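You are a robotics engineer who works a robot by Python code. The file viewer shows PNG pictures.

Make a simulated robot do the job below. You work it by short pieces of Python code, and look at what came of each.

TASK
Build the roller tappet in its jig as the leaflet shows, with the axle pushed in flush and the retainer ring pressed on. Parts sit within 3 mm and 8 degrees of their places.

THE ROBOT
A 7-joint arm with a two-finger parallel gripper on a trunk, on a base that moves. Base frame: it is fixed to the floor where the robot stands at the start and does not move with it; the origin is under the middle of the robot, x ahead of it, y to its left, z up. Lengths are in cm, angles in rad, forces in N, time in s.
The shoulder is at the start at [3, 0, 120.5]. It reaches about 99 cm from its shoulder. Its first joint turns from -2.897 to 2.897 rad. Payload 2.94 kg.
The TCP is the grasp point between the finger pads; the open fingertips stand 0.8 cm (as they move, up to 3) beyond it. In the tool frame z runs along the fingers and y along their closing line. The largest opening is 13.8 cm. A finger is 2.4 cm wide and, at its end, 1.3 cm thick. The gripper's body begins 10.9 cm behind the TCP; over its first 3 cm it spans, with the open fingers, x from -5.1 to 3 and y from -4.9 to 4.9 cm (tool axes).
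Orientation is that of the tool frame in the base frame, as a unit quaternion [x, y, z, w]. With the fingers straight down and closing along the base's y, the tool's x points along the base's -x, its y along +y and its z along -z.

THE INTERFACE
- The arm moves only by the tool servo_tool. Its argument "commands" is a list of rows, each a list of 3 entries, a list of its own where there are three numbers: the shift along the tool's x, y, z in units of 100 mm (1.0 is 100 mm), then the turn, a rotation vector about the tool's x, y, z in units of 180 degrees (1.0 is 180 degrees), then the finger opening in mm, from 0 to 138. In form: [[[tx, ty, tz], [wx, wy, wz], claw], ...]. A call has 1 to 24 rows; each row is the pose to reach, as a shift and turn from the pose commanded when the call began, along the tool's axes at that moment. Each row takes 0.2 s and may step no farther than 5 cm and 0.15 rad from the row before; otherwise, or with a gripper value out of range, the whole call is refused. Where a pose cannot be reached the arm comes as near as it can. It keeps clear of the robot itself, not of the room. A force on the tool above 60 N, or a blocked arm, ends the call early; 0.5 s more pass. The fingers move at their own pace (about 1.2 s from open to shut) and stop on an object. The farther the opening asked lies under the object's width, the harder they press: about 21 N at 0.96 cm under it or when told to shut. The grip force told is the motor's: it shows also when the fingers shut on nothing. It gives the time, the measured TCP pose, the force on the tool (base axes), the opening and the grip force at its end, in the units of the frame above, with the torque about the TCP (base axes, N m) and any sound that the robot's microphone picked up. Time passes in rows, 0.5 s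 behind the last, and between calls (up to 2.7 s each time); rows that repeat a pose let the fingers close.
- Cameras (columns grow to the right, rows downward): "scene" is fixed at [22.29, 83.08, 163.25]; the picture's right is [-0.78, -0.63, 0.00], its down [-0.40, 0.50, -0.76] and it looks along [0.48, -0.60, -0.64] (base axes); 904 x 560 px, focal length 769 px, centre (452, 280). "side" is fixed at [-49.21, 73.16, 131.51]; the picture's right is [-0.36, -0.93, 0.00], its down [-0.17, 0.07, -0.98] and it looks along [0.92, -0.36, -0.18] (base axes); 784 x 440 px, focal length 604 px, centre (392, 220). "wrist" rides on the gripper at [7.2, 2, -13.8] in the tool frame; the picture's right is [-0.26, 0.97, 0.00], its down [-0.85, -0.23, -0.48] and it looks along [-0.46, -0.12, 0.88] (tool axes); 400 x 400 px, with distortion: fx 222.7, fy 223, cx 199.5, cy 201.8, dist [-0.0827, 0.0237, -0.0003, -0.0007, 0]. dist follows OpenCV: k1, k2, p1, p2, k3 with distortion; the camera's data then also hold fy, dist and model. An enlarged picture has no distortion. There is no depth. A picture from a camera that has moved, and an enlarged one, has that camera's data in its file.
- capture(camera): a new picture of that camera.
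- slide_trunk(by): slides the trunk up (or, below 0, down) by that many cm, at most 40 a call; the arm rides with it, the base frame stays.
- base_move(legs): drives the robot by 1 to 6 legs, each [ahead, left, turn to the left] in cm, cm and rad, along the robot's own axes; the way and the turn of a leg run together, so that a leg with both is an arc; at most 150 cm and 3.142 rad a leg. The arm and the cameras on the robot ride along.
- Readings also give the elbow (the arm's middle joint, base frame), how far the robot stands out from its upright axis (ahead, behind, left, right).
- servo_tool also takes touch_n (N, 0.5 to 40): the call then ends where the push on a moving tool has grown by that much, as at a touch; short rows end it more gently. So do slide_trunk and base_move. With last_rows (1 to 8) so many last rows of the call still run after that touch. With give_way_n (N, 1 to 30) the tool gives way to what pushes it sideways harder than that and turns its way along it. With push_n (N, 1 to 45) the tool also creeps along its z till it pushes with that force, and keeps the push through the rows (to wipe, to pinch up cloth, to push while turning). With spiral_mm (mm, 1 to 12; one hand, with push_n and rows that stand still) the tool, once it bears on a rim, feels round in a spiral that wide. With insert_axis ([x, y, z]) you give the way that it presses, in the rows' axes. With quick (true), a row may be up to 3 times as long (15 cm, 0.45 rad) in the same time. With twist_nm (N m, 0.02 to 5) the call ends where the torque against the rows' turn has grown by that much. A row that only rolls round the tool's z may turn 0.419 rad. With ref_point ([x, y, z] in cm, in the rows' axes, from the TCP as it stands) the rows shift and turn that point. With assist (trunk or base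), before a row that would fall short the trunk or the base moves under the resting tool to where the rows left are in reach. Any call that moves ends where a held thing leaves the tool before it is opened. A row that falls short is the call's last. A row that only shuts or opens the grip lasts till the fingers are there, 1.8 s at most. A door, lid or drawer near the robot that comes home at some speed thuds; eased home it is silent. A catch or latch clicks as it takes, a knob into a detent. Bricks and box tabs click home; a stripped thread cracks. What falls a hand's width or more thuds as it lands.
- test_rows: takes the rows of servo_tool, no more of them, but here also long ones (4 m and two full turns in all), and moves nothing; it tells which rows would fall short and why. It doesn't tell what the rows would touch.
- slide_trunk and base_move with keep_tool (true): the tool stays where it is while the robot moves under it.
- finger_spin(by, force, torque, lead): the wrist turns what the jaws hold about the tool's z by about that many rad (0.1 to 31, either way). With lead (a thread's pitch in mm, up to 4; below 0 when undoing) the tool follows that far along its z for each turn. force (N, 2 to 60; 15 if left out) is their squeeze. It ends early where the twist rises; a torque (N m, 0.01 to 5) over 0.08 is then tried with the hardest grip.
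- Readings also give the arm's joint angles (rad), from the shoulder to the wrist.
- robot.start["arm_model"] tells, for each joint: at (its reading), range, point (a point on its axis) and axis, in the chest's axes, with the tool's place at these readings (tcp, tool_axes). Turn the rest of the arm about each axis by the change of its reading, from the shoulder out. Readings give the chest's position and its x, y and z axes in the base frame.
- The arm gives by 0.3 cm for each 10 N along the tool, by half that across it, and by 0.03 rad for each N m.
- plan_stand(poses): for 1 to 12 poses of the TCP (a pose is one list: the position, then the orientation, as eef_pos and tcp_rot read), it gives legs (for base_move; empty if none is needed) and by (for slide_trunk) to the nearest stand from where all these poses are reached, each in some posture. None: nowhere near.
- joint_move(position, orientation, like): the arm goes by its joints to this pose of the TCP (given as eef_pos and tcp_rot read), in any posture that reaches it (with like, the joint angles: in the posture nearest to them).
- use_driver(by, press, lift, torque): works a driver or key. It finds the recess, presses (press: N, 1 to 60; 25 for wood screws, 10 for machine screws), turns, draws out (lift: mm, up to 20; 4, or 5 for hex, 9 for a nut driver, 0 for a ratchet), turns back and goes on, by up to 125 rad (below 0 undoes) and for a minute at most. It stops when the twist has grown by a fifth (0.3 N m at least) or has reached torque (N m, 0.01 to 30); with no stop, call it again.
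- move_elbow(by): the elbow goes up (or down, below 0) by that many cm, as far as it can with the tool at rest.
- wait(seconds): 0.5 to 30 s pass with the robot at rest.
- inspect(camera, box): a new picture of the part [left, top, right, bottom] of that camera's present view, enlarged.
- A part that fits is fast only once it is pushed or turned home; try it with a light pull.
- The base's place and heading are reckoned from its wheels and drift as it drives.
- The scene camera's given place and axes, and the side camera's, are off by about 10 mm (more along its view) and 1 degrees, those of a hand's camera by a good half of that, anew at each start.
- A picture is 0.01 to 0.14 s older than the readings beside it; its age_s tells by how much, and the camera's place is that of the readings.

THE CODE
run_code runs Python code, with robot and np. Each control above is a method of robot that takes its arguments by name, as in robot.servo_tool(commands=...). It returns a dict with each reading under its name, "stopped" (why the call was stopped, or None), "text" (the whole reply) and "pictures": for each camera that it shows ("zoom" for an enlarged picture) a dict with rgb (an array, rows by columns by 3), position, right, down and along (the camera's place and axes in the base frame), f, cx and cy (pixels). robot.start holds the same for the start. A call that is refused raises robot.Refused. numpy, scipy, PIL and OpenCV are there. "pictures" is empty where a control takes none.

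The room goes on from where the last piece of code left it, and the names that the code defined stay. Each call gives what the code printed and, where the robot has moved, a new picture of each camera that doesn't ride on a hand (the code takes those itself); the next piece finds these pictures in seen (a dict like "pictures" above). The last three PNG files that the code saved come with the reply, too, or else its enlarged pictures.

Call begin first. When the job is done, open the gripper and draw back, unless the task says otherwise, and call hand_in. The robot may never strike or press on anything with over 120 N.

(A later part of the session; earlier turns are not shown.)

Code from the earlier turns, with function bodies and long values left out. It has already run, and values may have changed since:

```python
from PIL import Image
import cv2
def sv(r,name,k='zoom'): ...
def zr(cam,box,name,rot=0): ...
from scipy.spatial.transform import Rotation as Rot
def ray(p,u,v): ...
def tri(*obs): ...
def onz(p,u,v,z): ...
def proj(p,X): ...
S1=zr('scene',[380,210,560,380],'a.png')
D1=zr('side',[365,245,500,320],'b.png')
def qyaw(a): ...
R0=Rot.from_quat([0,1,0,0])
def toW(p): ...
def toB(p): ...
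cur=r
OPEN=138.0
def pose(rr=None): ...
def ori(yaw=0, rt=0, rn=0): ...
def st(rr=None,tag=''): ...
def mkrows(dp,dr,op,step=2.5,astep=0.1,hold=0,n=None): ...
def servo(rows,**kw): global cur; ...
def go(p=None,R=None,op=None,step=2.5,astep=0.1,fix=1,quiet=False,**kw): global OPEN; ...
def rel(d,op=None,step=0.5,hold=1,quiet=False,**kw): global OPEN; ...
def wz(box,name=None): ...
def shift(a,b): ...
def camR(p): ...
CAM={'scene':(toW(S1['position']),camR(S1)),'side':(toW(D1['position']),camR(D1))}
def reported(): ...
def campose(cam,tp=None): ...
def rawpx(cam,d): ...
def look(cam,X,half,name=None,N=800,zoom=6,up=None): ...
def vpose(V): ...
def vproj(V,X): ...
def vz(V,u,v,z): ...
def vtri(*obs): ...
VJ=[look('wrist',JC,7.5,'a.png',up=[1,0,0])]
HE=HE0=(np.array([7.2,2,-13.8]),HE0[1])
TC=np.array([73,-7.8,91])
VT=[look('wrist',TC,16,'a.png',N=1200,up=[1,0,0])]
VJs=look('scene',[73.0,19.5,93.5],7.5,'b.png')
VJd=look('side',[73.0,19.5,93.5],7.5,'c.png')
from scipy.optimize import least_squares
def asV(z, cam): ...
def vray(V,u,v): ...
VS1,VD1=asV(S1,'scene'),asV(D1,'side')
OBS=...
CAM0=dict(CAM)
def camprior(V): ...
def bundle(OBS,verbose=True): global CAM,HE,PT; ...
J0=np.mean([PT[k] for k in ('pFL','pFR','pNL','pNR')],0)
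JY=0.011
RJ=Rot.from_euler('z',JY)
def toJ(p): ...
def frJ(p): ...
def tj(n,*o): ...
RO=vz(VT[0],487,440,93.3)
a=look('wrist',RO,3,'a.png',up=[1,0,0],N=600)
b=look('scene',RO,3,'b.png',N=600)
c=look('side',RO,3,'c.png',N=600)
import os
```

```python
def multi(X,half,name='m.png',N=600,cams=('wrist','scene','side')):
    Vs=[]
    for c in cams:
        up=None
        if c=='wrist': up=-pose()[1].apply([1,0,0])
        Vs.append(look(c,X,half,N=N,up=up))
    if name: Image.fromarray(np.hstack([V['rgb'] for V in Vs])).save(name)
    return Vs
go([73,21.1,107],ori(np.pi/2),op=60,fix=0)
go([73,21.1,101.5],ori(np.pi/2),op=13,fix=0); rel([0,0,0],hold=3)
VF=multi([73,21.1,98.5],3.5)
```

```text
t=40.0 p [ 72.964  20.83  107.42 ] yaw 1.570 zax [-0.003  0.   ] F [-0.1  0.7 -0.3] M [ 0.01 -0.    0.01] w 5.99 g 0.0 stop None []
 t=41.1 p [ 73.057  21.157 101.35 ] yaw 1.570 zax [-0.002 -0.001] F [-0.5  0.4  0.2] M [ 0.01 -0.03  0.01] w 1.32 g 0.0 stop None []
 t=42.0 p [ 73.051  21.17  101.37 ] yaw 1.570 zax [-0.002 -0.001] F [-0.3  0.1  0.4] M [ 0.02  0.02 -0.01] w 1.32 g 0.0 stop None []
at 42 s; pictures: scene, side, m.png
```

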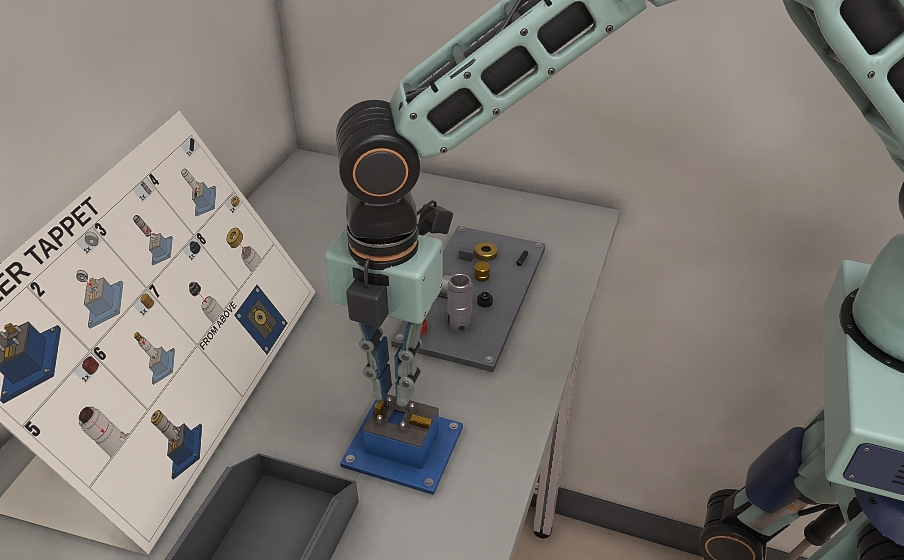

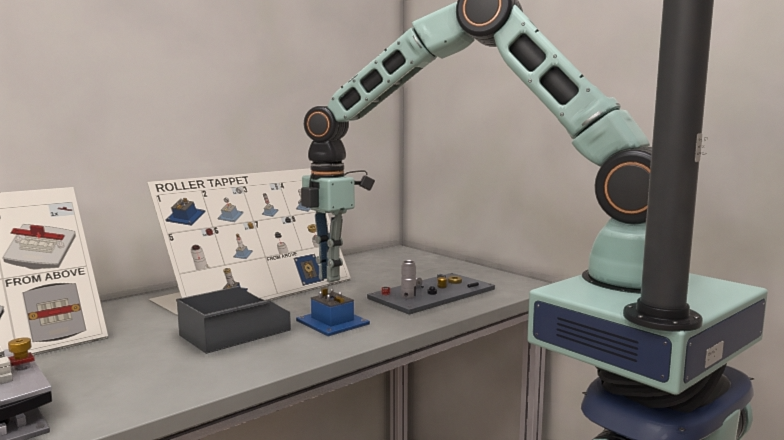

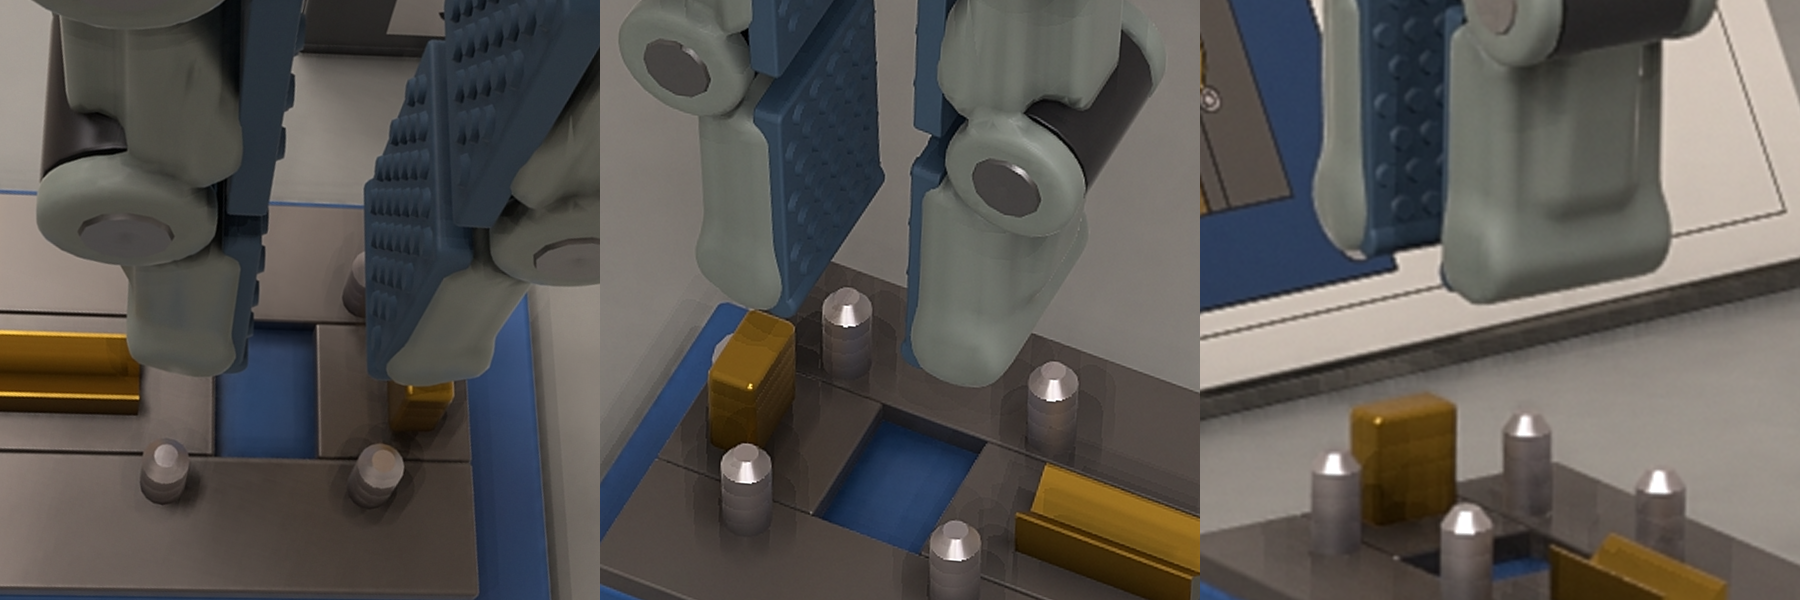

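```python
from scipy.ndimage import map_coordinates, gaussian_filter
def circ(c,r,ax=(0,0,1),a0=0,a1=2*np.pi,n=40,u=None):
    ax=np.array(ax,float);ax/=np.linalg.norm(ax)
    if u is None: u=[1,0,0] if abs(ax[0])<0.8 else [0,0,1]
    u=np.array(u,float);u=u-ax*(u@ax);u/=np.linalg.norm(u);v=np.cross(ax,u);a=np.linspace(a0,a1,n,endpoint=False)[:,None]
    return np.array(c)+r*(np.cos(a)*u+np.sin(a)*v), -np.sin(a)*u+np.cos(a)*v
def seg(a,b,n=15):
    a=np.array(a,float);b=np.array(b,float);s=np.linspace(0,1,n)[:,None]
    return a+(b-a)*s, np.tile((b-a)/np.linalg.norm(b-a),(n,1))
def cat(L): return np.vstack([l[0] for l in L]),np.vstack([l[1] for l in L])
def chan(V,kind):
    key='_'+kind
    if key not in V:
        im=V['rgb'].astype(float)+4
        if kind=='blue': g=np.clip((im[...,2]-im[...,0])/im.sum(-1)*400,10,70)[...,None]
        elif kind=='red': g=((im[...,0]-im[...,1])/im.sum(-1)*300)[...,None]
        elif kind=='gold': g=((im[...,0]+im[...,1]-2*im[...,2])/im.sum(-1)*150)[...,None]
        else: g=np.log(im)*60
        V[key]=gaussian_filter(g,(1,1,0))
    return V[key]
def edges(V,P,T,k,kind,thr=1.0):
    p=vproj(V,P);t=vproj(V,P+T*0.01)-p;t/=np.linalg.norm(t,axis=1,keepdims=True)+1e-12;nr=np.stack([-t[:,1],t[:,0]],1)
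    s=np.arange(-k-1,k+1.01,0.5);g=chan(V,kind);prof=0
    for o in (-2,0,2):
        q=p[:,None]+nr[:,None]*s[None,:,None]+t[:,None]*o
        prof=prof+np.stack([map_coordinates(g[...,c],[q[...,1],q[...,0]],order=1,mode='nearest') for c in range(g.shape[2])],-1)/3
    d=np.sqrt(((prof[:,4:]-prof[:,:-4])**2).mean(-1))/2;ss=s[2:-2]
    i=(d*(1-0.3*(ss/k)**2)).argmax(1);m=d[np.arange(len(i)),i]
    w=np.clip(d-0.6*m[:,None],0,None)*(np.abs(ss[None]-ss[i][:,None])<=2.5);off=(w*ss).sum(1)/(w.sum(1)+1e-9)
    H,W=g.shape[:2];ok=(m>thr)&(np.abs(ss[i])<k-0.2)&(p>k).all(1)&(p[:,0]<W-k)&(p[:,1]<H-k)
    return p+nr*off[:,None],nr,ok
def efit(items,x0,sig,ks=(14,8,4,3),pre=None,verbose=True):
    # items: (view, model(x)->(P,T), channel)
    x0=np.array(x0,float);x=x0.copy();sig=np.array(sig,float)
    for k in ks:
        if pre: pre(x)
        E=[edges(V,*m(x),k,kind) for V,m,kind in items]
        def res(x):
            if pre: pre(x)
            return np.concatenate([((vproj(V,m(x)[0])-q)*nr).sum(1)[ok] for (V,m,kind),(q,nr,ok) in zip(items,E)])
        def res2(x):
            r=res(x);c=max(0.8,k/4); return np.concatenate([np.sign(r)*c*np.sqrt(np.log1p((r/c)**2))/1.5,(x-x0)/sig])
        x=least_squares(res2,x,x_scale=np.minimum(sig,0.1)).x
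    r=res(x)
    if verbose: print('fit',x,'used',[(int(e[2].sum()),len(e[2])) for e in E],'med res %.2f'%np.median(np.abs(r)))
    return x
def draw(V,L,col=(0,255,0),im=None):
    im=V['rgb'].copy() if im is None else im
    for p in vproj(V,L[0] if isinstance(L,tuple) else L):
        if np.isfinite(p).all() and np.abs(p).max()<5000: cv2.circle(im,(int(round(p[0]*16)),int(round(p[1]*16))),14,col,-1,cv2.LINE_AA,4)
    return im
def show(ims,name='m.png'): Image.fromarray(np.hstack(ims)).save(name)
# washer radius from the calibration views
WS=['wFL','wFR','wNL','wNR']
def wmodel(x): return cat([circ(PT[k]+np.r_[x[1+2*i:3+2*i],0],x[0],n=30) for i,k in enumerate(WS)])
xw=efit([(V,wmodel,'blue') for V in VJ],[0.48]+[0]*8,[0.1]*9,ks=(6,3))
def dmodel(x): # deck outline + plate outline
    a,b,c=x[:3];L=[seg(frJ([a,-c+.1,0]),frJ([a,c-.1,0])),seg(frJ([b,-c+.1,0]),frJ([b,c-.1,0])),seg(frJ([a+.1,c,0]),frJ([b-.1,c,0])),seg(frJ([a+.1,-c,0]),frJ([b-.1,-c,0]))]
    return cat(L)
print([toJ(PT[k]) for k in ('dFL','dNR')])
for i,k in enumerate(WS): PT[k]=PT[k]+np.r_[xw[1+2*i:3+2*i],0]
JM=cat([circ(PT[k],xw[0],n=30) for k in WS])
def locate(V=None,model=None,kind='blue',name=None,X=None,half=7):
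    if V is None: V=look('wrist',frJ([-0.6,0,-4]) if X is None else X,half,N=700,up=-pose()[1].apply([1,0,0]),zoom=4)
    model=model or JM
    p0,Ro=V['tp'];C,Rc=camprior(V);Rt=Rc*HE0[1].inv();p1=C-Rt.apply(HE0[0])
    pm=p0*0.6+p1*0.4;Rm=Rot.from_rotvec((Rt*Ro.inv()).as_rotvec()*0.4)*Ro
    def tp(x): return (pm+x[:3],Rot.from_rotvec(x[3:6])*Rm)
    def pre(x): V['pose']=campose('wrist',tp(x))
    x=efit([(V,lambda x:model,kind)],np.zeros(6),[.08]*3+[.002]*3,ks=(16,10,5,3),pre=pre);pre(x)
    if name: show([draw(V,model)],name)
    V['true']=tp(x);E=(tp(x)[1]*R0.inv());z=tp(x)[1].apply([0,0,1]);y=tp(x)[1].apply([0,1,0])
    print('true TCP W',tp(x)[0],'J',toJ(tp(x)[0]),'yaw %.4f'%np.arctan2(-y[0],y[1]),'zax',z[:2])
    return V
L=locate(name='a.png'); VF[0]['pose']=L['pose']; tp=L['true']
def intool(X,tp): return tp[1].inv().apply(np.array(X)-tp[0])
for o in [((VF[1],190,313),(VF[2],172,253),(VF[0],366,183)),((VF[1],284,180),(VF[0],372,377)),((VF[1],304,357),(VF[2],245,287))]:
    X,e=vtri(*o);print(X,e,intool(X,tp))
```

```text
fit [ 0.512 -0.008 -0.001  0.    -0.005  0.006 -0.008  0.003 -0.002] used [(120, 120), (115, 120), (110, 120), (120, 120)] med res 0.40
[array([ 2.766,  2.786, -0.004]), array([-3.972, -2.781,  0.002])]
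fit [ 0.025 -0.016  0.011 -0.    -0.     0.001] used [(104, 120)] med res 0.38
true TCP W [ 73.098  21.161 101.449] J [0.137 0.013 6.139] yaw 1.5700 zax [-0.    -0.001]
[73.78  22.366 99.11 ] [0.031, 0.029, 0.019] [-1.209 -0.681  2.336]
[73.782 19.968 99.09 ] [0.021, 0.021] [ 1.189 -0.686  2.36 ]
[72.37  22.272 98.994] [0.007, 0.007] [-1.113  0.727  2.454]
at 42 s; pictures: a.png
```

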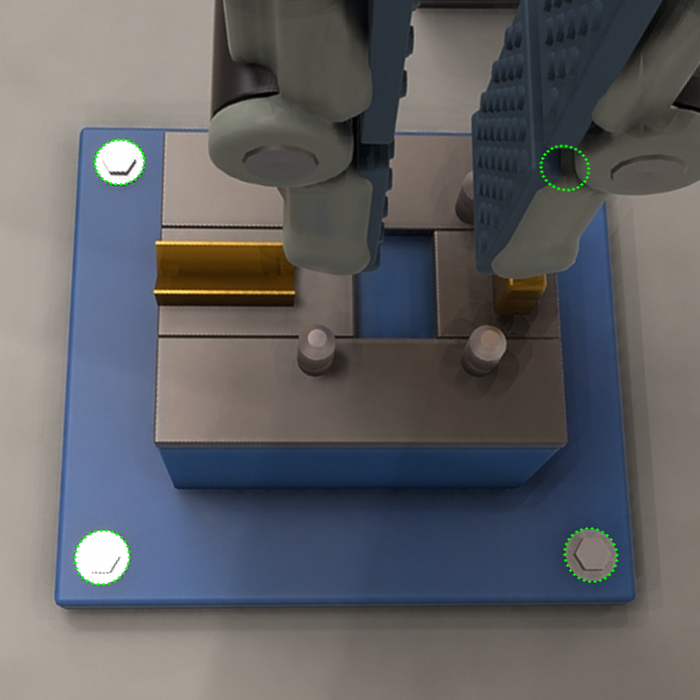

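```python
go(frJ([-0.5,-3.2,5.5]),ori(np.pi/2+JY),fix=0)
go(frJ([-0.5,-3.2,3.1]),fix=0)
rel([0,0,-1.0],step=0.06,hold=0,touch_n=2.5); print(cur['text'][:400])
r=robot.wait(seconds=0.6);cur=r;st()
L=locate(name='a.png')
rel([0,0,3],step=1.5)
```

```text
t=42.9 p [ 72.459  18.041 100.9  ] yaw 1.580 zax [0.009 0.004] F [0.1 0.9 0.2] M [-0.05 -0.02  0.  ] w 1.32 g 0.1 stop None []
 t=43.6 p [72.404 17.912 98.34 ] yaw 1.580 zax [0.007 0.   ] F [-0.3 -0.1  0.6] M [ 0.02 -0.03 -0.01] w 1.32 g 0.1 stop None []
 t=46.0 p [72.5   17.793 97.83 ] yaw 1.580 zax [0.007 0.   ] F [ 0.3  0.3 -0.2] M [0.   0.03 0.01] w 1.32 g 0.1 stop stopped in row 9: the force on the tool changed by as much as was asked; the commanded pose now lies on the row's line, as far along as the tool got []
time_s: 46.0
eef_pos: [62.62, 40.64, 97.83]
tcp_rot: [0.818, -0.576, 0.002, -0.003]
contact_force: [0.2, 0.4, -0.2]
moment: [-0.01, 0.03, 0.01]
width: 1.32
grasp_force: 0.1
joint angles: [-0.188, 0.682, 0.204, 1.649, -0.176, 0.82, -1.107]
elbow: [42.42, 20.62, 146.22]
joints allow a turn about the tool's z of: [4.887, -2.443]
trunk travel left (down, up): [-42.4, 2.9]
robot x, y, heading: [18.01, 
 t=46.6 p [72.5   17.793 97.83 ] yaw 1.580 zax [0.007 0.   ] F [-1.5 -0.1  0.2] M [-0.02  0.02  0.04] w 1.32 g 0.2 stop None []
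fit [0.031 0.06  0.036 0.    0.    0.   ] used [(101, 120)] med res 0.28
true TCP W [72.548 17.874 97.867] J [-0.449 -3.268  2.557] yaw 1.5794 zax [0.008 0.001]
 t=47.6 p [ 72.37   18.029 101.04 ] yaw 1.580 zax [0.009 0.001] F [ 0.5  0.2 -0.1] M [ 0.02  0.   -0.01] w 1.32 g 0.1 stop None []
at 48 s; pictures: scene, side, a.png
```

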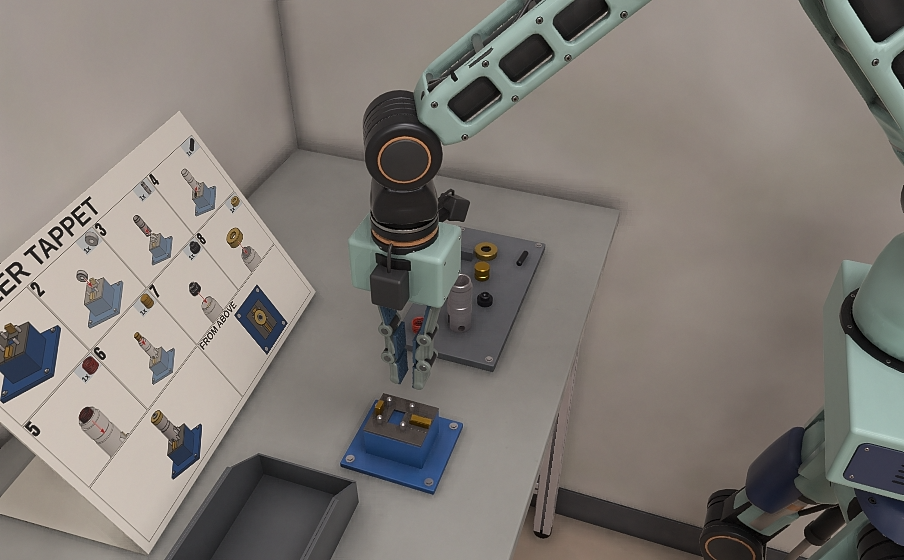

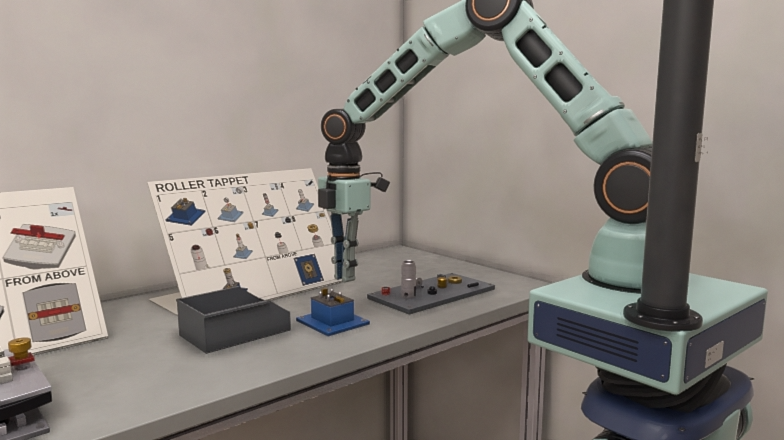

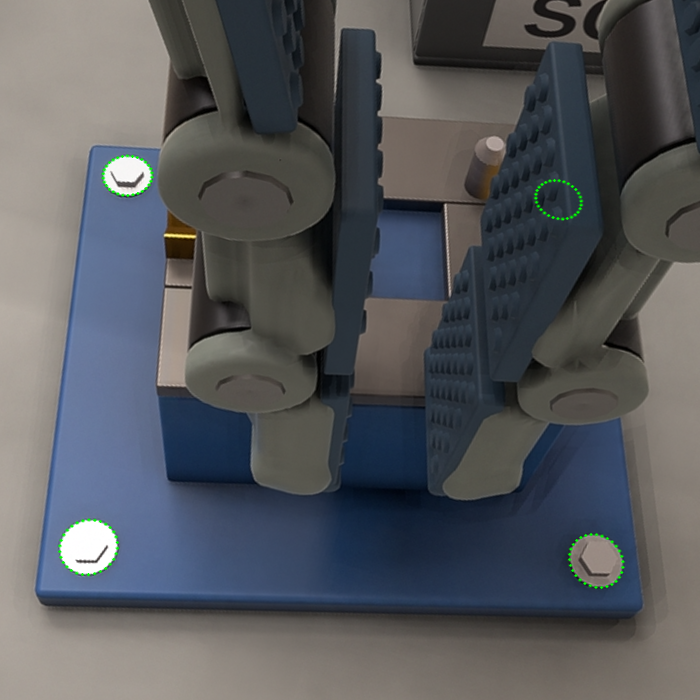

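```python
TIP=2.5
go([72.5,18,106],op=100,fix=0)
go([76.4,-6,105.5],ori(np.pi/2+JY),op=138,fix=0)
print(toW(cur['elbow']))
VT.append(look('wrist',[73.3,-5.5,92],14,'a.png',N=1200,up=[0,1,0]))
VTs=look('scene',[73.3,-7,93],12,'b.png',N=1200); VTd=look('side',[73.3,-7,93],13,None,N=1200)
Image.fromarray(VTd['rgb'][250:900]).save('c.png')
```

```text
t=48.7 p [ 72.546  17.926 105.98 ] yaw 1.578 zax [0.008 0.003] F [-0.3  0.   0.8] M [-0.03  0.01  0.  ] w 10.03 g 0.3 stop None []
 t=51.2 p [ 76.377  -6.322 105.47 ] yaw 1.580 zax [-0.002  0.003] F [-1.  -0.2  1.2] M [-0.04 -0.01 -0.01] w 13.8 g 0.0 stop None []
[ 45.209  -4.97  148.09 ]
at 51 s; pictures: scene, side, a.png, b.png, c.png
```

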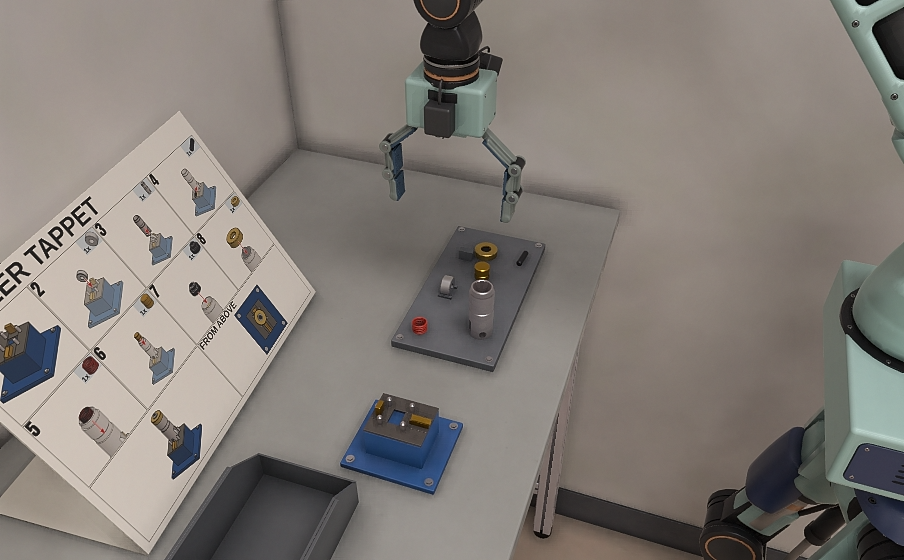

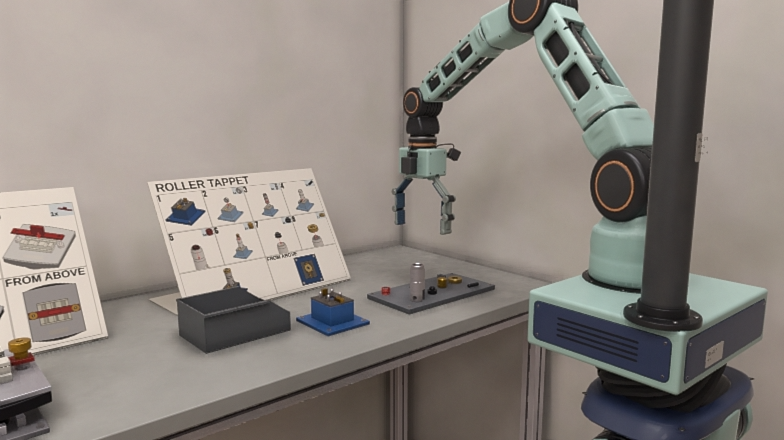

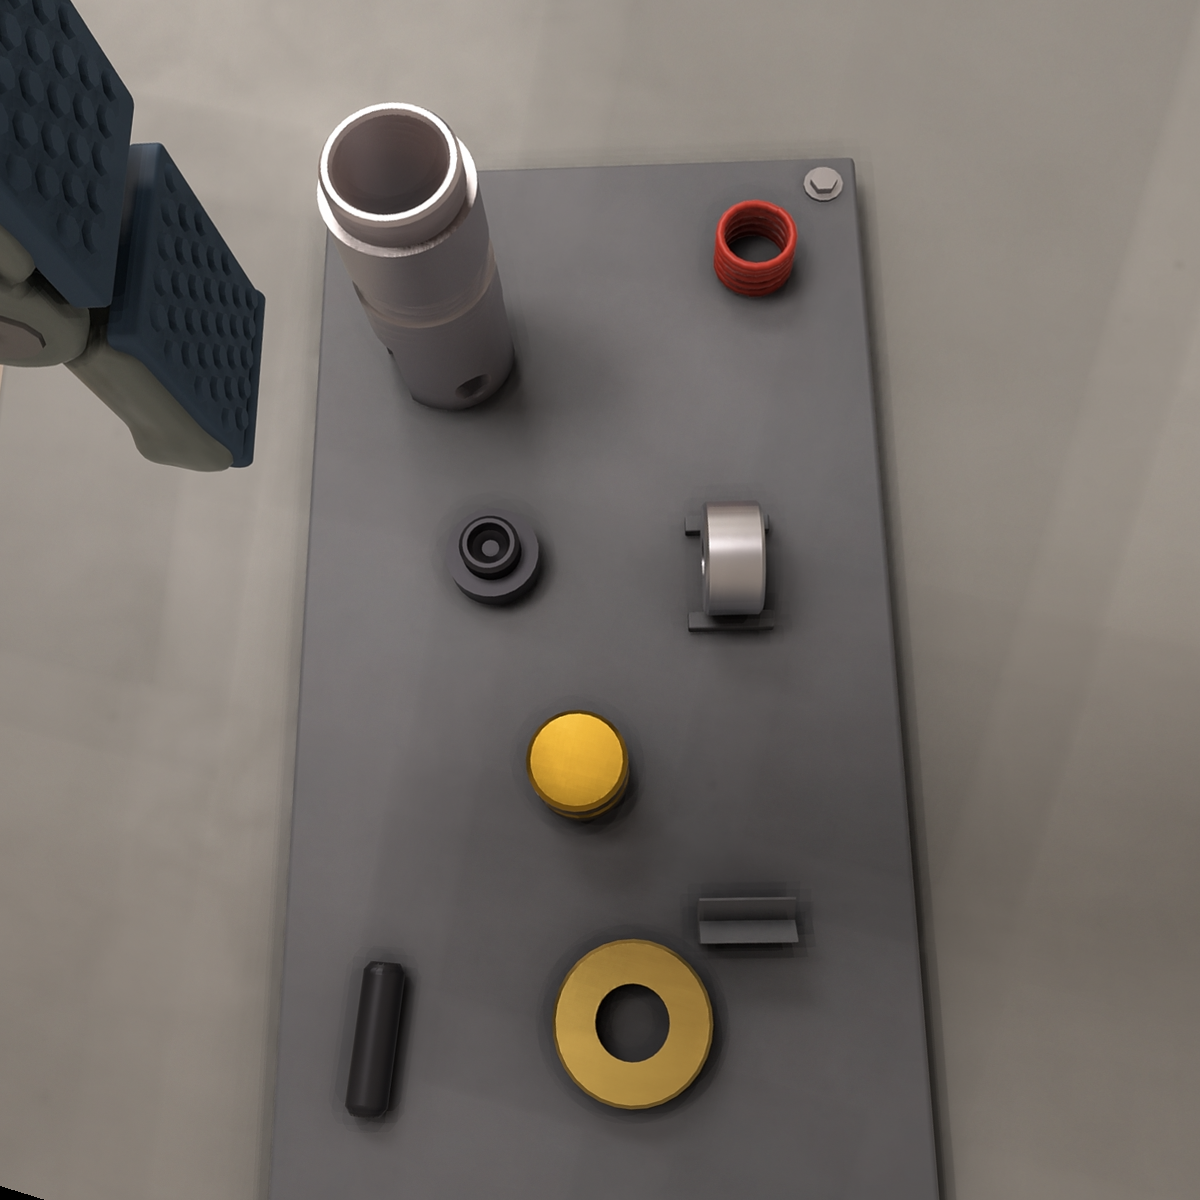

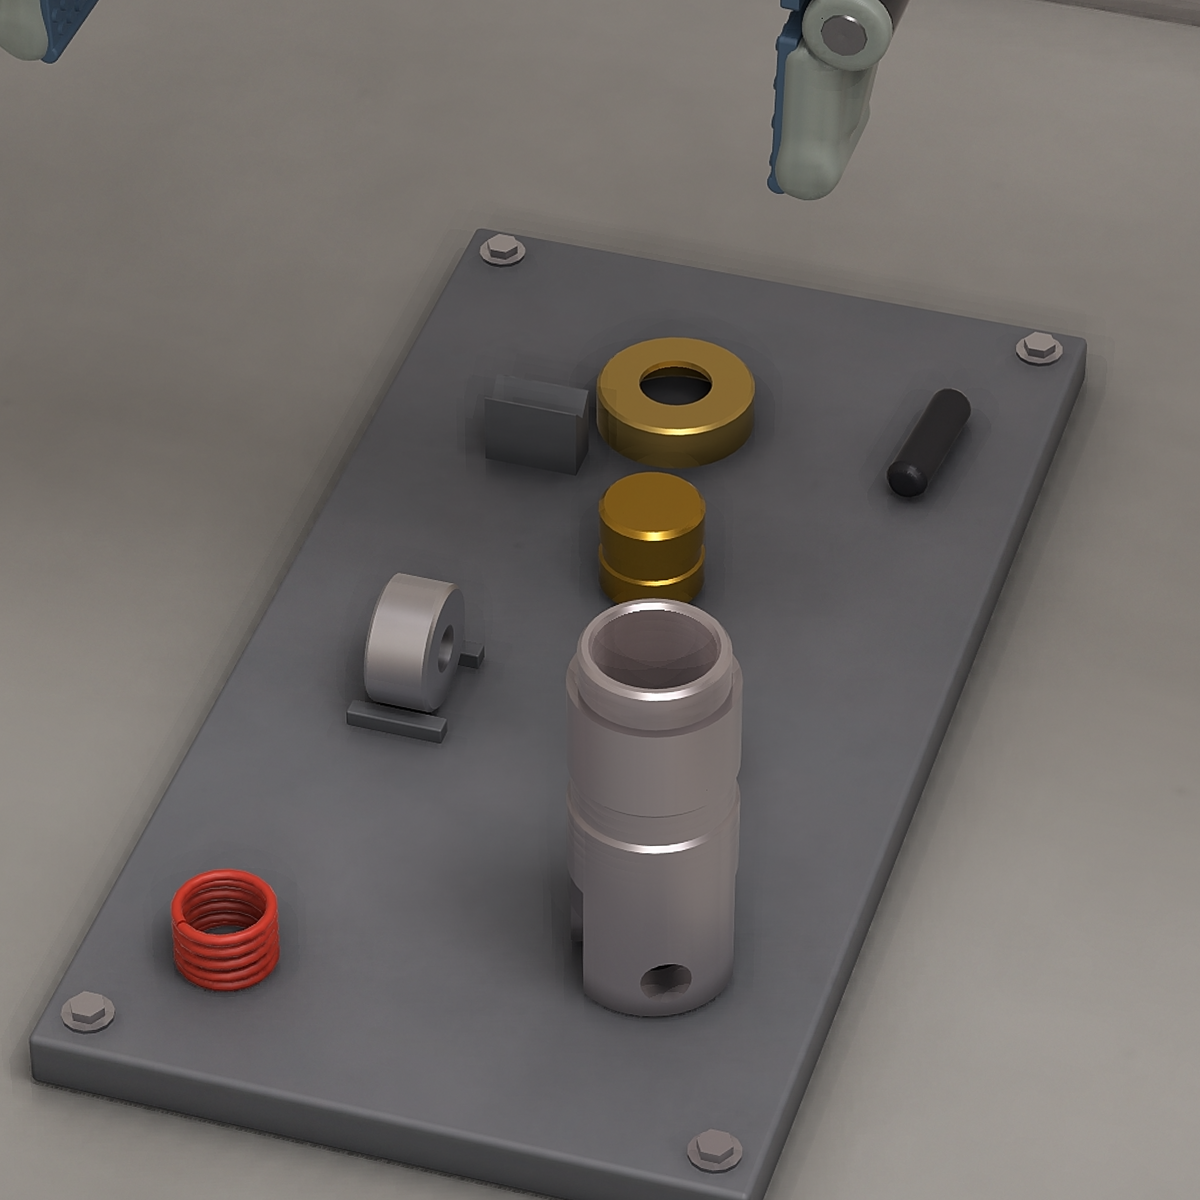

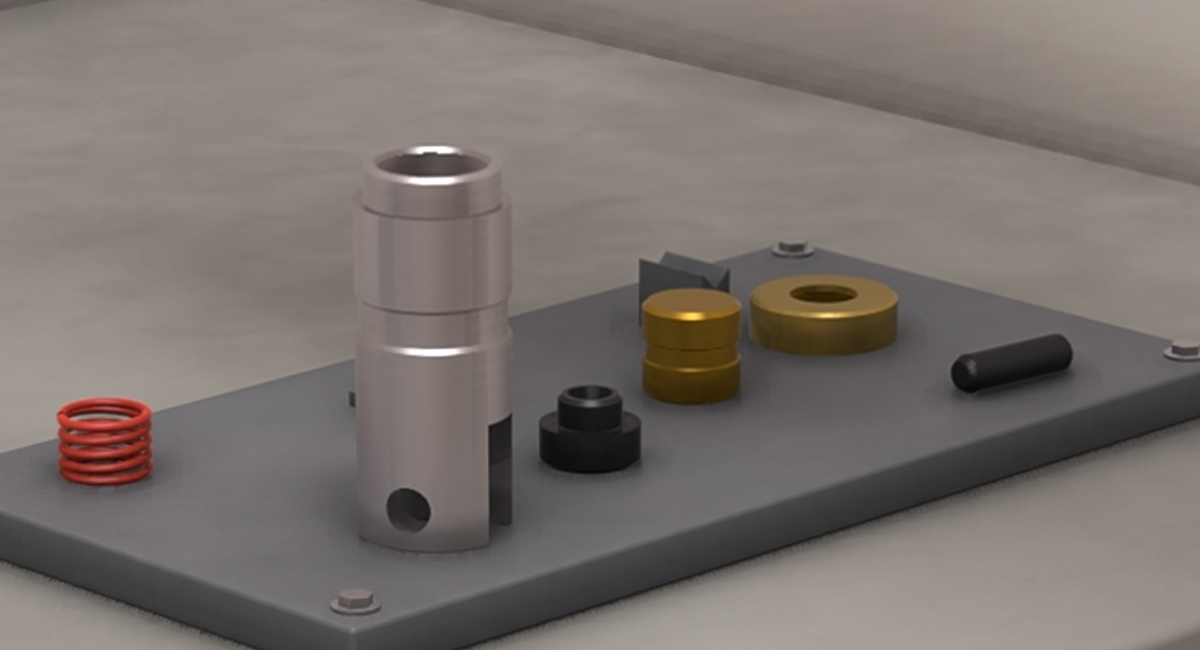

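```python
def locpts(V,o):
    p0,Ro=V['tp']
    def tp(x): return (p0+x[:3],Rot.from_rotvec(x[3:6])*Ro)
    def res(x):
        V['pose']=campose('wrist',tp(x));return np.r_[(vproj(V,[PT[k] for k in o])-np.array(list(o.values()))).ravel(),x[:3]/.08,x[3:]/.002]
    s=least_squares(res,np.zeros(6),x_scale=[.1]*3+[.003]*3);print(res(s.x)[:-6],s.x);V['true']=tp(s.x)
locpts(VT[1],dict(tFL=(823,184),ringtop=(632,1022),plungtop=(577,759)))
ZT=91.62
def sil(V,c,r,ax,h0,h1,n=12):
    C=vpose(V)[0];ax=np.array(ax,float);d=np.array(c)+ax*(h0+h1)/2-C;d-=ax*(d@ax);D=np.linalg.norm(d);d/=D;s=np.cross(ax,d)
    k=r/D;L=[]
    for sg in (1,-1):
        o=np.array(c)+r*(sg*s*np.sqrt(1-k*k)-d*k);L.append(seg(o+ax*h0,o+ax*h1,n))
    return cat(L)
def arc(V,c,r,ax,near=True,span=1.35,n=20):
    C=vpose(V)[0];u=C-np.array(c)
    return circ(c,r,ax,-span,span,n,u=u if near else -u)
def crop(V,im,X,h,N=500):
    u,v=vproj(V,X);s=h*V['f']/np.linalg.norm(np.array(X)-vpose(V)[0])
    M=np.array([[N/2/s,0,N/2-u*N/2/s],[0,N/2/s,N/2-v*N/2/s]]);return cv2.warpAffine(im,M,(N,N),flags=cv2.INTER_CUBIC)
def fitshow(Vs,model,x0,sig,kind='all',ks=(8,5,3),h=2.2,X=None,name='m.png',verbose=True):
    x=efit([(V,(lambda x,V=V:model(x,V)),kind) for V in Vs],x0,sig,ks=ks,verbose=verbose)
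    X=model(x,Vs[0])[0].mean(0) if X is None else X
    ims=[crop(V,draw(V,model(x,V)),X,h) for V in Vs]
    if name: show(ims,name)
    return x,ims
print('roller face',vtri((VT[0],488,467),(VTs,446,648),(VT[1],703,565)))
print('body top',vtri((VT[1],388,163),(VTs,655,648),(VTd,432,414)))
print('body hole',vtri((VTs,666,980),(VTd,408,760)), 'other',vz(VT[1],473,386,ZT+0.9))
print('spring top',vtri((VT[1],756,234),(VTs,224,905),(VTd,105,660)))
print('socket top',vtri((VT[1],490,542),(VT[0],467,656),(VTd,590,645)))
print('axle',vtri((VT[1],376,1040),(VT[0],887,758),(VTs,929,442),(VTd,1012,613)))
def rollerM(x,V):
    c=x[:3];ax=np.array([np.cos(x[3]),np.sin(x[3]),np.sin(x[7])]);ax/=np.linalg.norm(ax);r,w,rb=x[4:7];C=vpose(V)[0];s=np.sign((C-c)@ax)
    return cat([sil(V,c,r,ax,-w*.8,w*.8,8),circ(c+s*ax*w,rb,ax,n=16),arc(V,c-s*ax*(w-.05),r,ax),arc(V,c+s*ax*w,r-.05,ax,near=False)])
f=vtri((VT[0],488,467),(VTs,446,648),(VT[1],703,565))[0]
xr,_=fitshow([VT[0],VT[1],VTs],rollerM,[f[0]+.65,f[1],f[2],0.01,1.25,.65,.46,0],[.3,.3,.3,.1,.1,.1,.1,.01])
```

```text
[ 0.469 -0.395  0.262 -0.275 -0.393  0.512] [ 0.08   0.012  0.052  0.001 -0.001 -0.   ]
roller face (array([75.814, -4.849, 92.802]), [0.07, 0.012, 0.063])
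body top (array([69.62 ,  1.212, 99.323]), [0.013, 0.007, 0.007])
body hole (array([68.958,  2.542, 92.47 ]), [0.011, 0.011]) other [70.337 -0.162 92.52 ]
spring top (array([77.289,  3.588, 92.967]), [0.002, 0.019, 0.019])
socket top (array([70.904, -4.384, 93.035]), [0.028, 0.005, 0.023])
axle (array([ 68.639, -15.164,  92.017]), [0.008, 0.006, 0.004, 0.015])
fit [76.471 -4.82  92.852 -0.005  1.229  0.659  0.469  0.003] used [(72, 72), (62, 72), (62, 72)] med res 0.55
at 51 s; pictures: m.png
```

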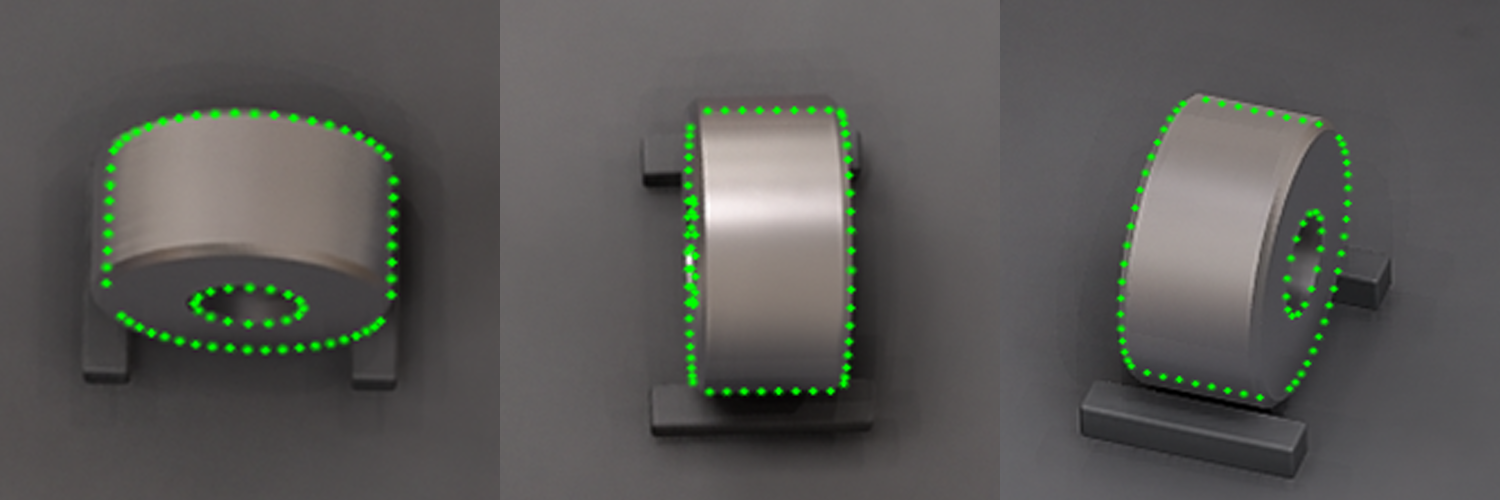

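```python
xr,_=fitshow([VT[0],VT[1],VTs],rollerM,[76.47,-4.76,92.9,0.005,1.29,.65,.48,0],[.1,.1,.1,.02,.05,.05,.05,.003],ks=(3,2),name=None)
def avgpose():
    p=robot.capture(camera='wrist')['pictures']['wrist'];p0,Ro=pose()
    Rt=camR(p)*HE0[1].inv();p1=toW(p['position'])-Rt.apply(HE0[0])
    return p0*0.6+p1*0.4,Rot.from_rotvec((Rt*Ro.inv()).as_rotvec()*0.4)*Ro
def nudge(tp,p=None,R=None,step=0.5,quiet=False,**kw):
    # move from the believed pose tp to p,R
    dp=np.zeros(3) if p is None else tp[1].inv().apply(np.array(p)-tp[0]); dr=np.zeros(3) if R is None else (tp[1].inv()*R).as_rotvec()
    servo(mkrows(dp,dr,OPEN,step=step,hold=1),**kw)
    if not quiet or cur['stopped']: st()
go([76.47,-4.77,103],ori(np.pi/2+0.005),op=30,fix=0)
go([76.47,-4.77,97.6],ori(np.pi/2+0.005),fix=0)
Vs=multi([76.47,-4.77,94],3.2)
```

```text
fit [76.448 -4.76  92.881  0.011  1.293  0.643  0.471  0.   ] used [(67, 72), (68, 72), (69, 72)] med res 0.47
 t=52.2 p [ 76.659  -4.662 102.86 ] yaw 1.577 zax [-0.004 -0.001] F [-0.4 -0.4  0.5] M [-0.01  0.03 -0.01] w 2.95 g 0.1 stop None []
 t=53.3 p [76.393 -4.697 97.56 ] yaw 1.578 zax [ 0.005 -0.007] F [-0.1 -0.1 -0.1] M [ 0.03 -0.    0.  ] w 3.01 g 0.1 stop None []
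at 53 s; pictures: scene, side, m.png
```

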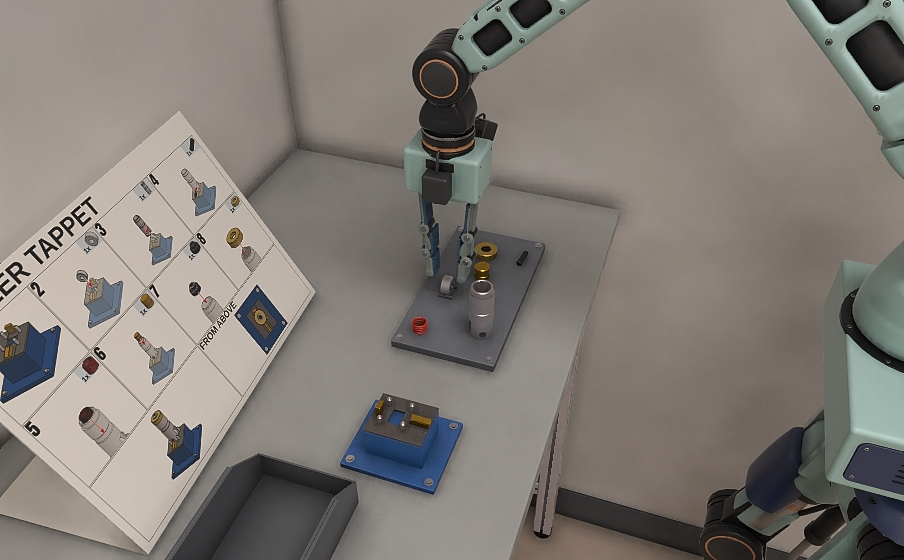

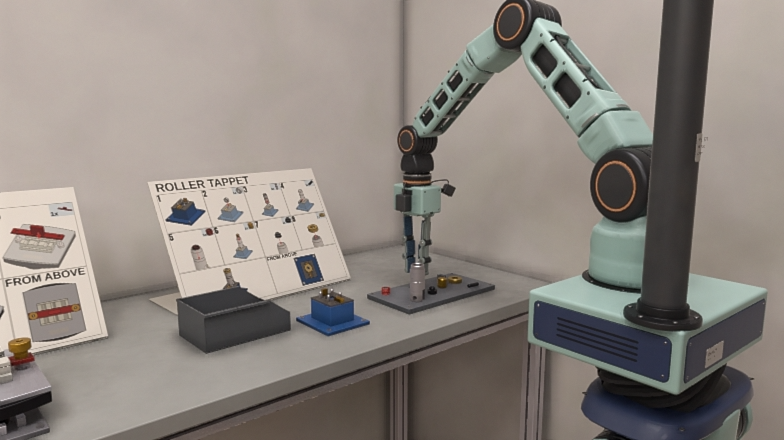

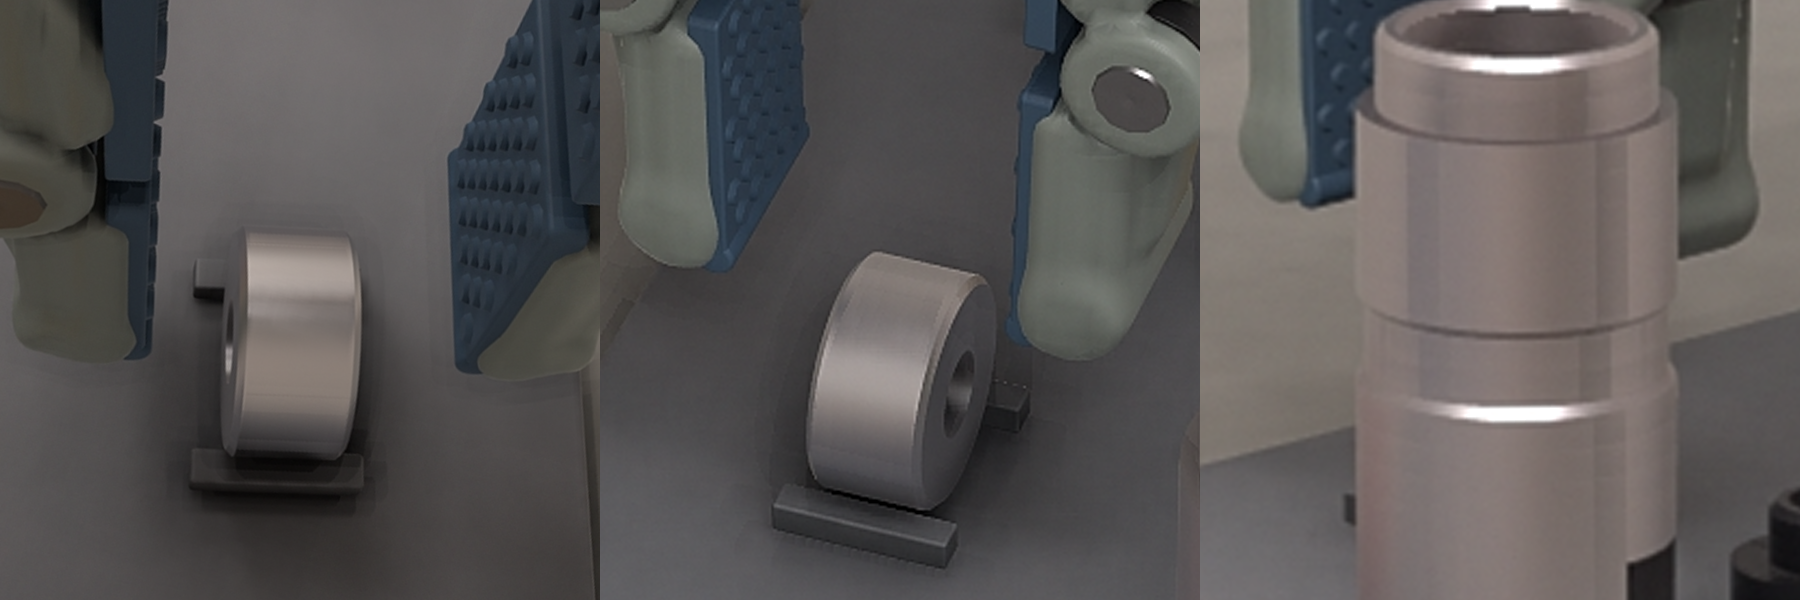

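```python
def ringM(x,V):
    c=x[:3];Z=np.array([0,0,1.]);r,rh,h=x[3:6]
    return cat([arc(V,c-Z*.05,r,Z,False,1.5),circ(c,rh,n=24),arc(V,c-Z*h,r,Z,True,1.3)])
xg,i1=fitshow([VT[0],VT[1],VTs,VTd],ringM,[*PT['ringtop'],1.62,.72,.95],[.2]*6,ks=(6,4,2),name=None)
def plM(x,V):
    c=x[:3];Z=np.array([0,0,1.]);r,h=x[3:5]
    return cat([arc(V,c-Z*.07,r,Z,False,1.5),sil(V,c,r,Z,-.9,-.2,5),arc(V,c-Z*(h-.07),r,Z,True,1.0)])
xp,i2=fitshow([VT[0],VT[1],VTs,VTd],plM,[*PT['plungtop'],1.04,2.04],[.2]*5,kind='gold',ks=(6,4,2),name=None)
Image.fromarray(np.vstack([np.hstack(i1),np.hstack(i2)])[::1]).resize((1400,700)).save('m.png')
def traylocate(X,extra=None,half=8,name='a.png'):
    V=look('wrist',X,half,N=800,up=-pose()[1].apply([1,0,0]),zoom=4)
    L=[ringM(xg,V),plM(xp,V)]
    return locate(V,cat(L+(extra(V) if extra else [])),'all',name)
L=traylocate([75,-9.5,92.5],lambda V:[rollerM(xr,V)])
```

```text
fit [ 74.098 -14.775  92.591   1.661   0.761   0.98 ] used [(64, 64), (55, 64), (64, 64), (64, 64)] med res 0.32
fit [72.972 -9.465 93.743  1.048  2.149] used [(50, 50), (50, 50), (42, 50), (50, 50)] med res 0.62
fit [-0.047  0.134  0.19   0.    -0.     0.001] used [(175, 186)] med res 1.02
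true TCP W [76.336 -4.572 97.741] J [  3.091 -25.754   2.431] yaw 1.5793 zax [ 0.006 -0.006]
at 53 s; pictures: m.png, a.png
```

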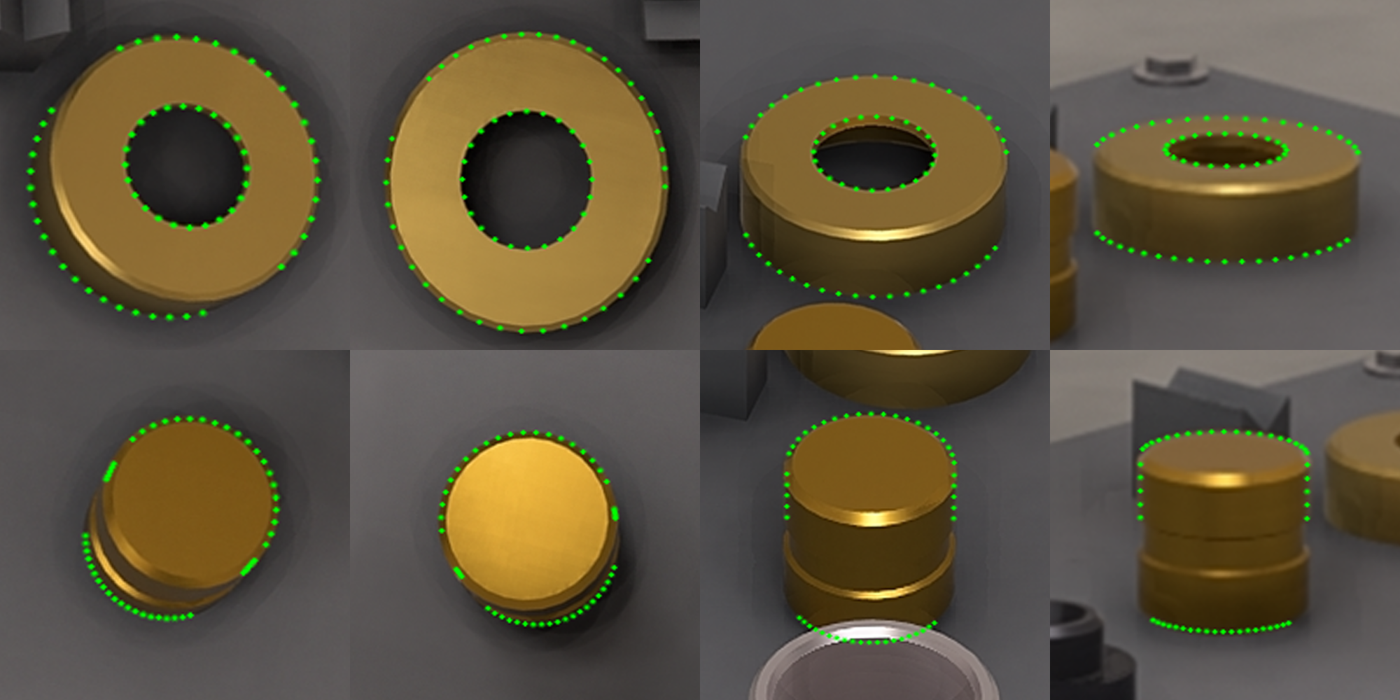

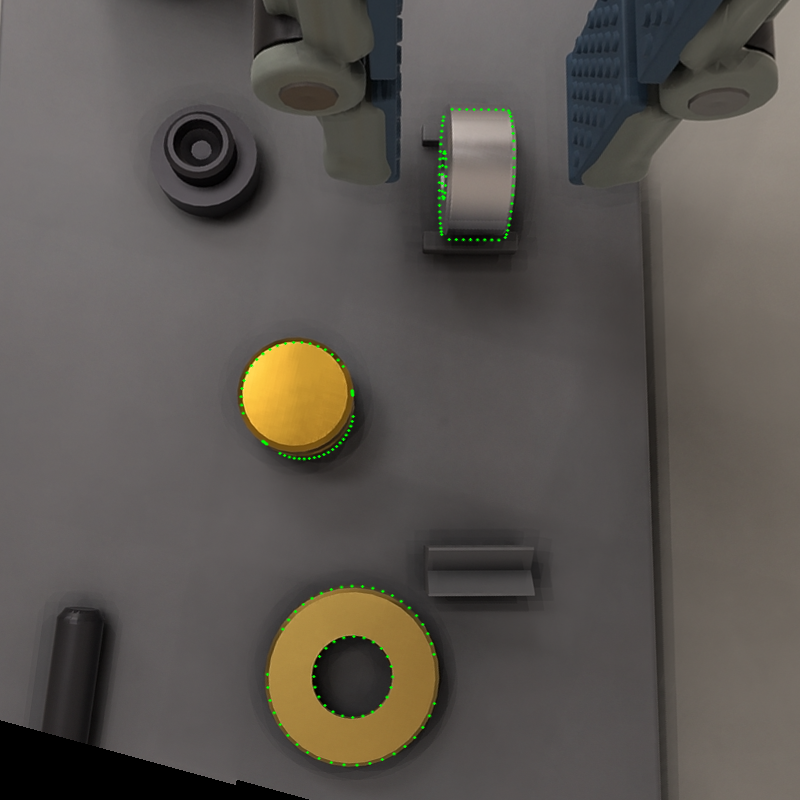

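```python
def locate(V=None,models=None,name=None,X=None,half=7,ks=(16,10,5,3),quiet=False):
    if V is None: V=look('wrist',frJ([-0.6,0,-4]) if X is None else X,half,N=700,up=-pose()[1].apply([1,0,0]),zoom=4)
    models=models or [(JM,'blue')]
    p0,Ro=V['tp'];C,Rc=camprior(V);Rt=Rc*HE0[1].inv();p1=C-Rt.apply(HE0[0])
    pm=p0*0.6+p1*0.4;Rm=Rot.from_rotvec((Rt*Ro.inv()).as_rotvec()*0.4)*Ro
    def tp(x): return (pm+x[:3],Rot.from_rotvec(x[3:6])*Rm)
    def pre(x): V['pose']=campose('wrist',tp(x))
    x=efit([(V,lambda x,m=m:m,k) for m,k in models],np.zeros(6),[.06]*3+[.0017]*3,ks=ks,pre=pre,verbose=not quiet);pre(x)
    if name: show([draw(V,cat([m for m,k in models]))],name)
    V['true']=tp(x);z=tp(x)[1].apply([0,0,1]);y=tp(x)[1].apply([0,1,0])
    print('true TCP W',tp(x)[0],'J',toJ(tp(x)[0]),'yaw %.4f'%np.arctan2(-y[0],y[1]),'zax',z[:2])
    return V
def ringO(x,V):
    c=x[:3];Z=np.array([0,0,1.]);r,rh,h=x[3:6]
    return cat([arc(V,c-Z*.05,r,Z,False,1.5),arc(V,c-Z*h,r,Z,True,1.3)])
def traylocate(X,extra=None,half=8,name=None,V=None,pl=True):
    V=V or look('wrist',X,half,N=800,up=-pose()[1].apply([1,0,0]),zoom=4)
    return locate(V,[(ringO(xg,V),'gold')]+([(plM(xp,V),'gold')] if pl else [])+([(m,'all') for m in extra(V)] if extra else []),name)
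L['pose']=None
L=traylocate(None,lambda V:[rollerM(xr,V)],V=L); tp=L['true']
for loc,uv in [([-1.209,-1.52,2.336],(122,270)),([1.189,-1.52,2.36],(208,137))]:
    print(vproj(Vs[1],tp[0]+tp[1].apply(loc)),uv)
print(vproj(Vs[2],tp[0]+tp[1].apply([-1.209,-1.52,2.336])),(110,203))
nudge(tp,[76.45,-4.76,96.0],ori(np.pi/2+0.008))
L=traylocate([75,-9.5,92.5],lambda V:[rollerM(xr,V)])
Vs=multi([76.47,-4.77,93.5],3.2)
```

```text
fit [-0.021  0.102 -0.036  0.001 -0.    -0.001] used [(39, 40), (50, 50), (60, 72)] med res 0.55
true TCP W [76.362 -4.604 97.515] J [  3.118 -25.786   2.205] yaw 1.5780 zax [ 0.006 -0.006]
[127.949 261.583] (122, 270)
[207.117 128.156] (208, 137)
[114.632 189.619] (110, 203)
 t=54.5 p [76.515 -4.739 95.89 ] yaw 1.580 zax [-0.006  0.001] F [0.8 0.4 0. ] M [0.02 0.02 0.  ] w 3.01 g 0.0 stop None []
fit [-0.009  0.063  0.097 -0.     0.    -0.001] used [(39, 40), (50, 50), (53, 72)] med res 0.64
true TCP W [76.535 -4.737 96.029] J [  3.289 -25.921   0.719] yaw 1.5768 zax [-0.005  0.   ]
at 55 s; pictures: scene, side, m.png
```

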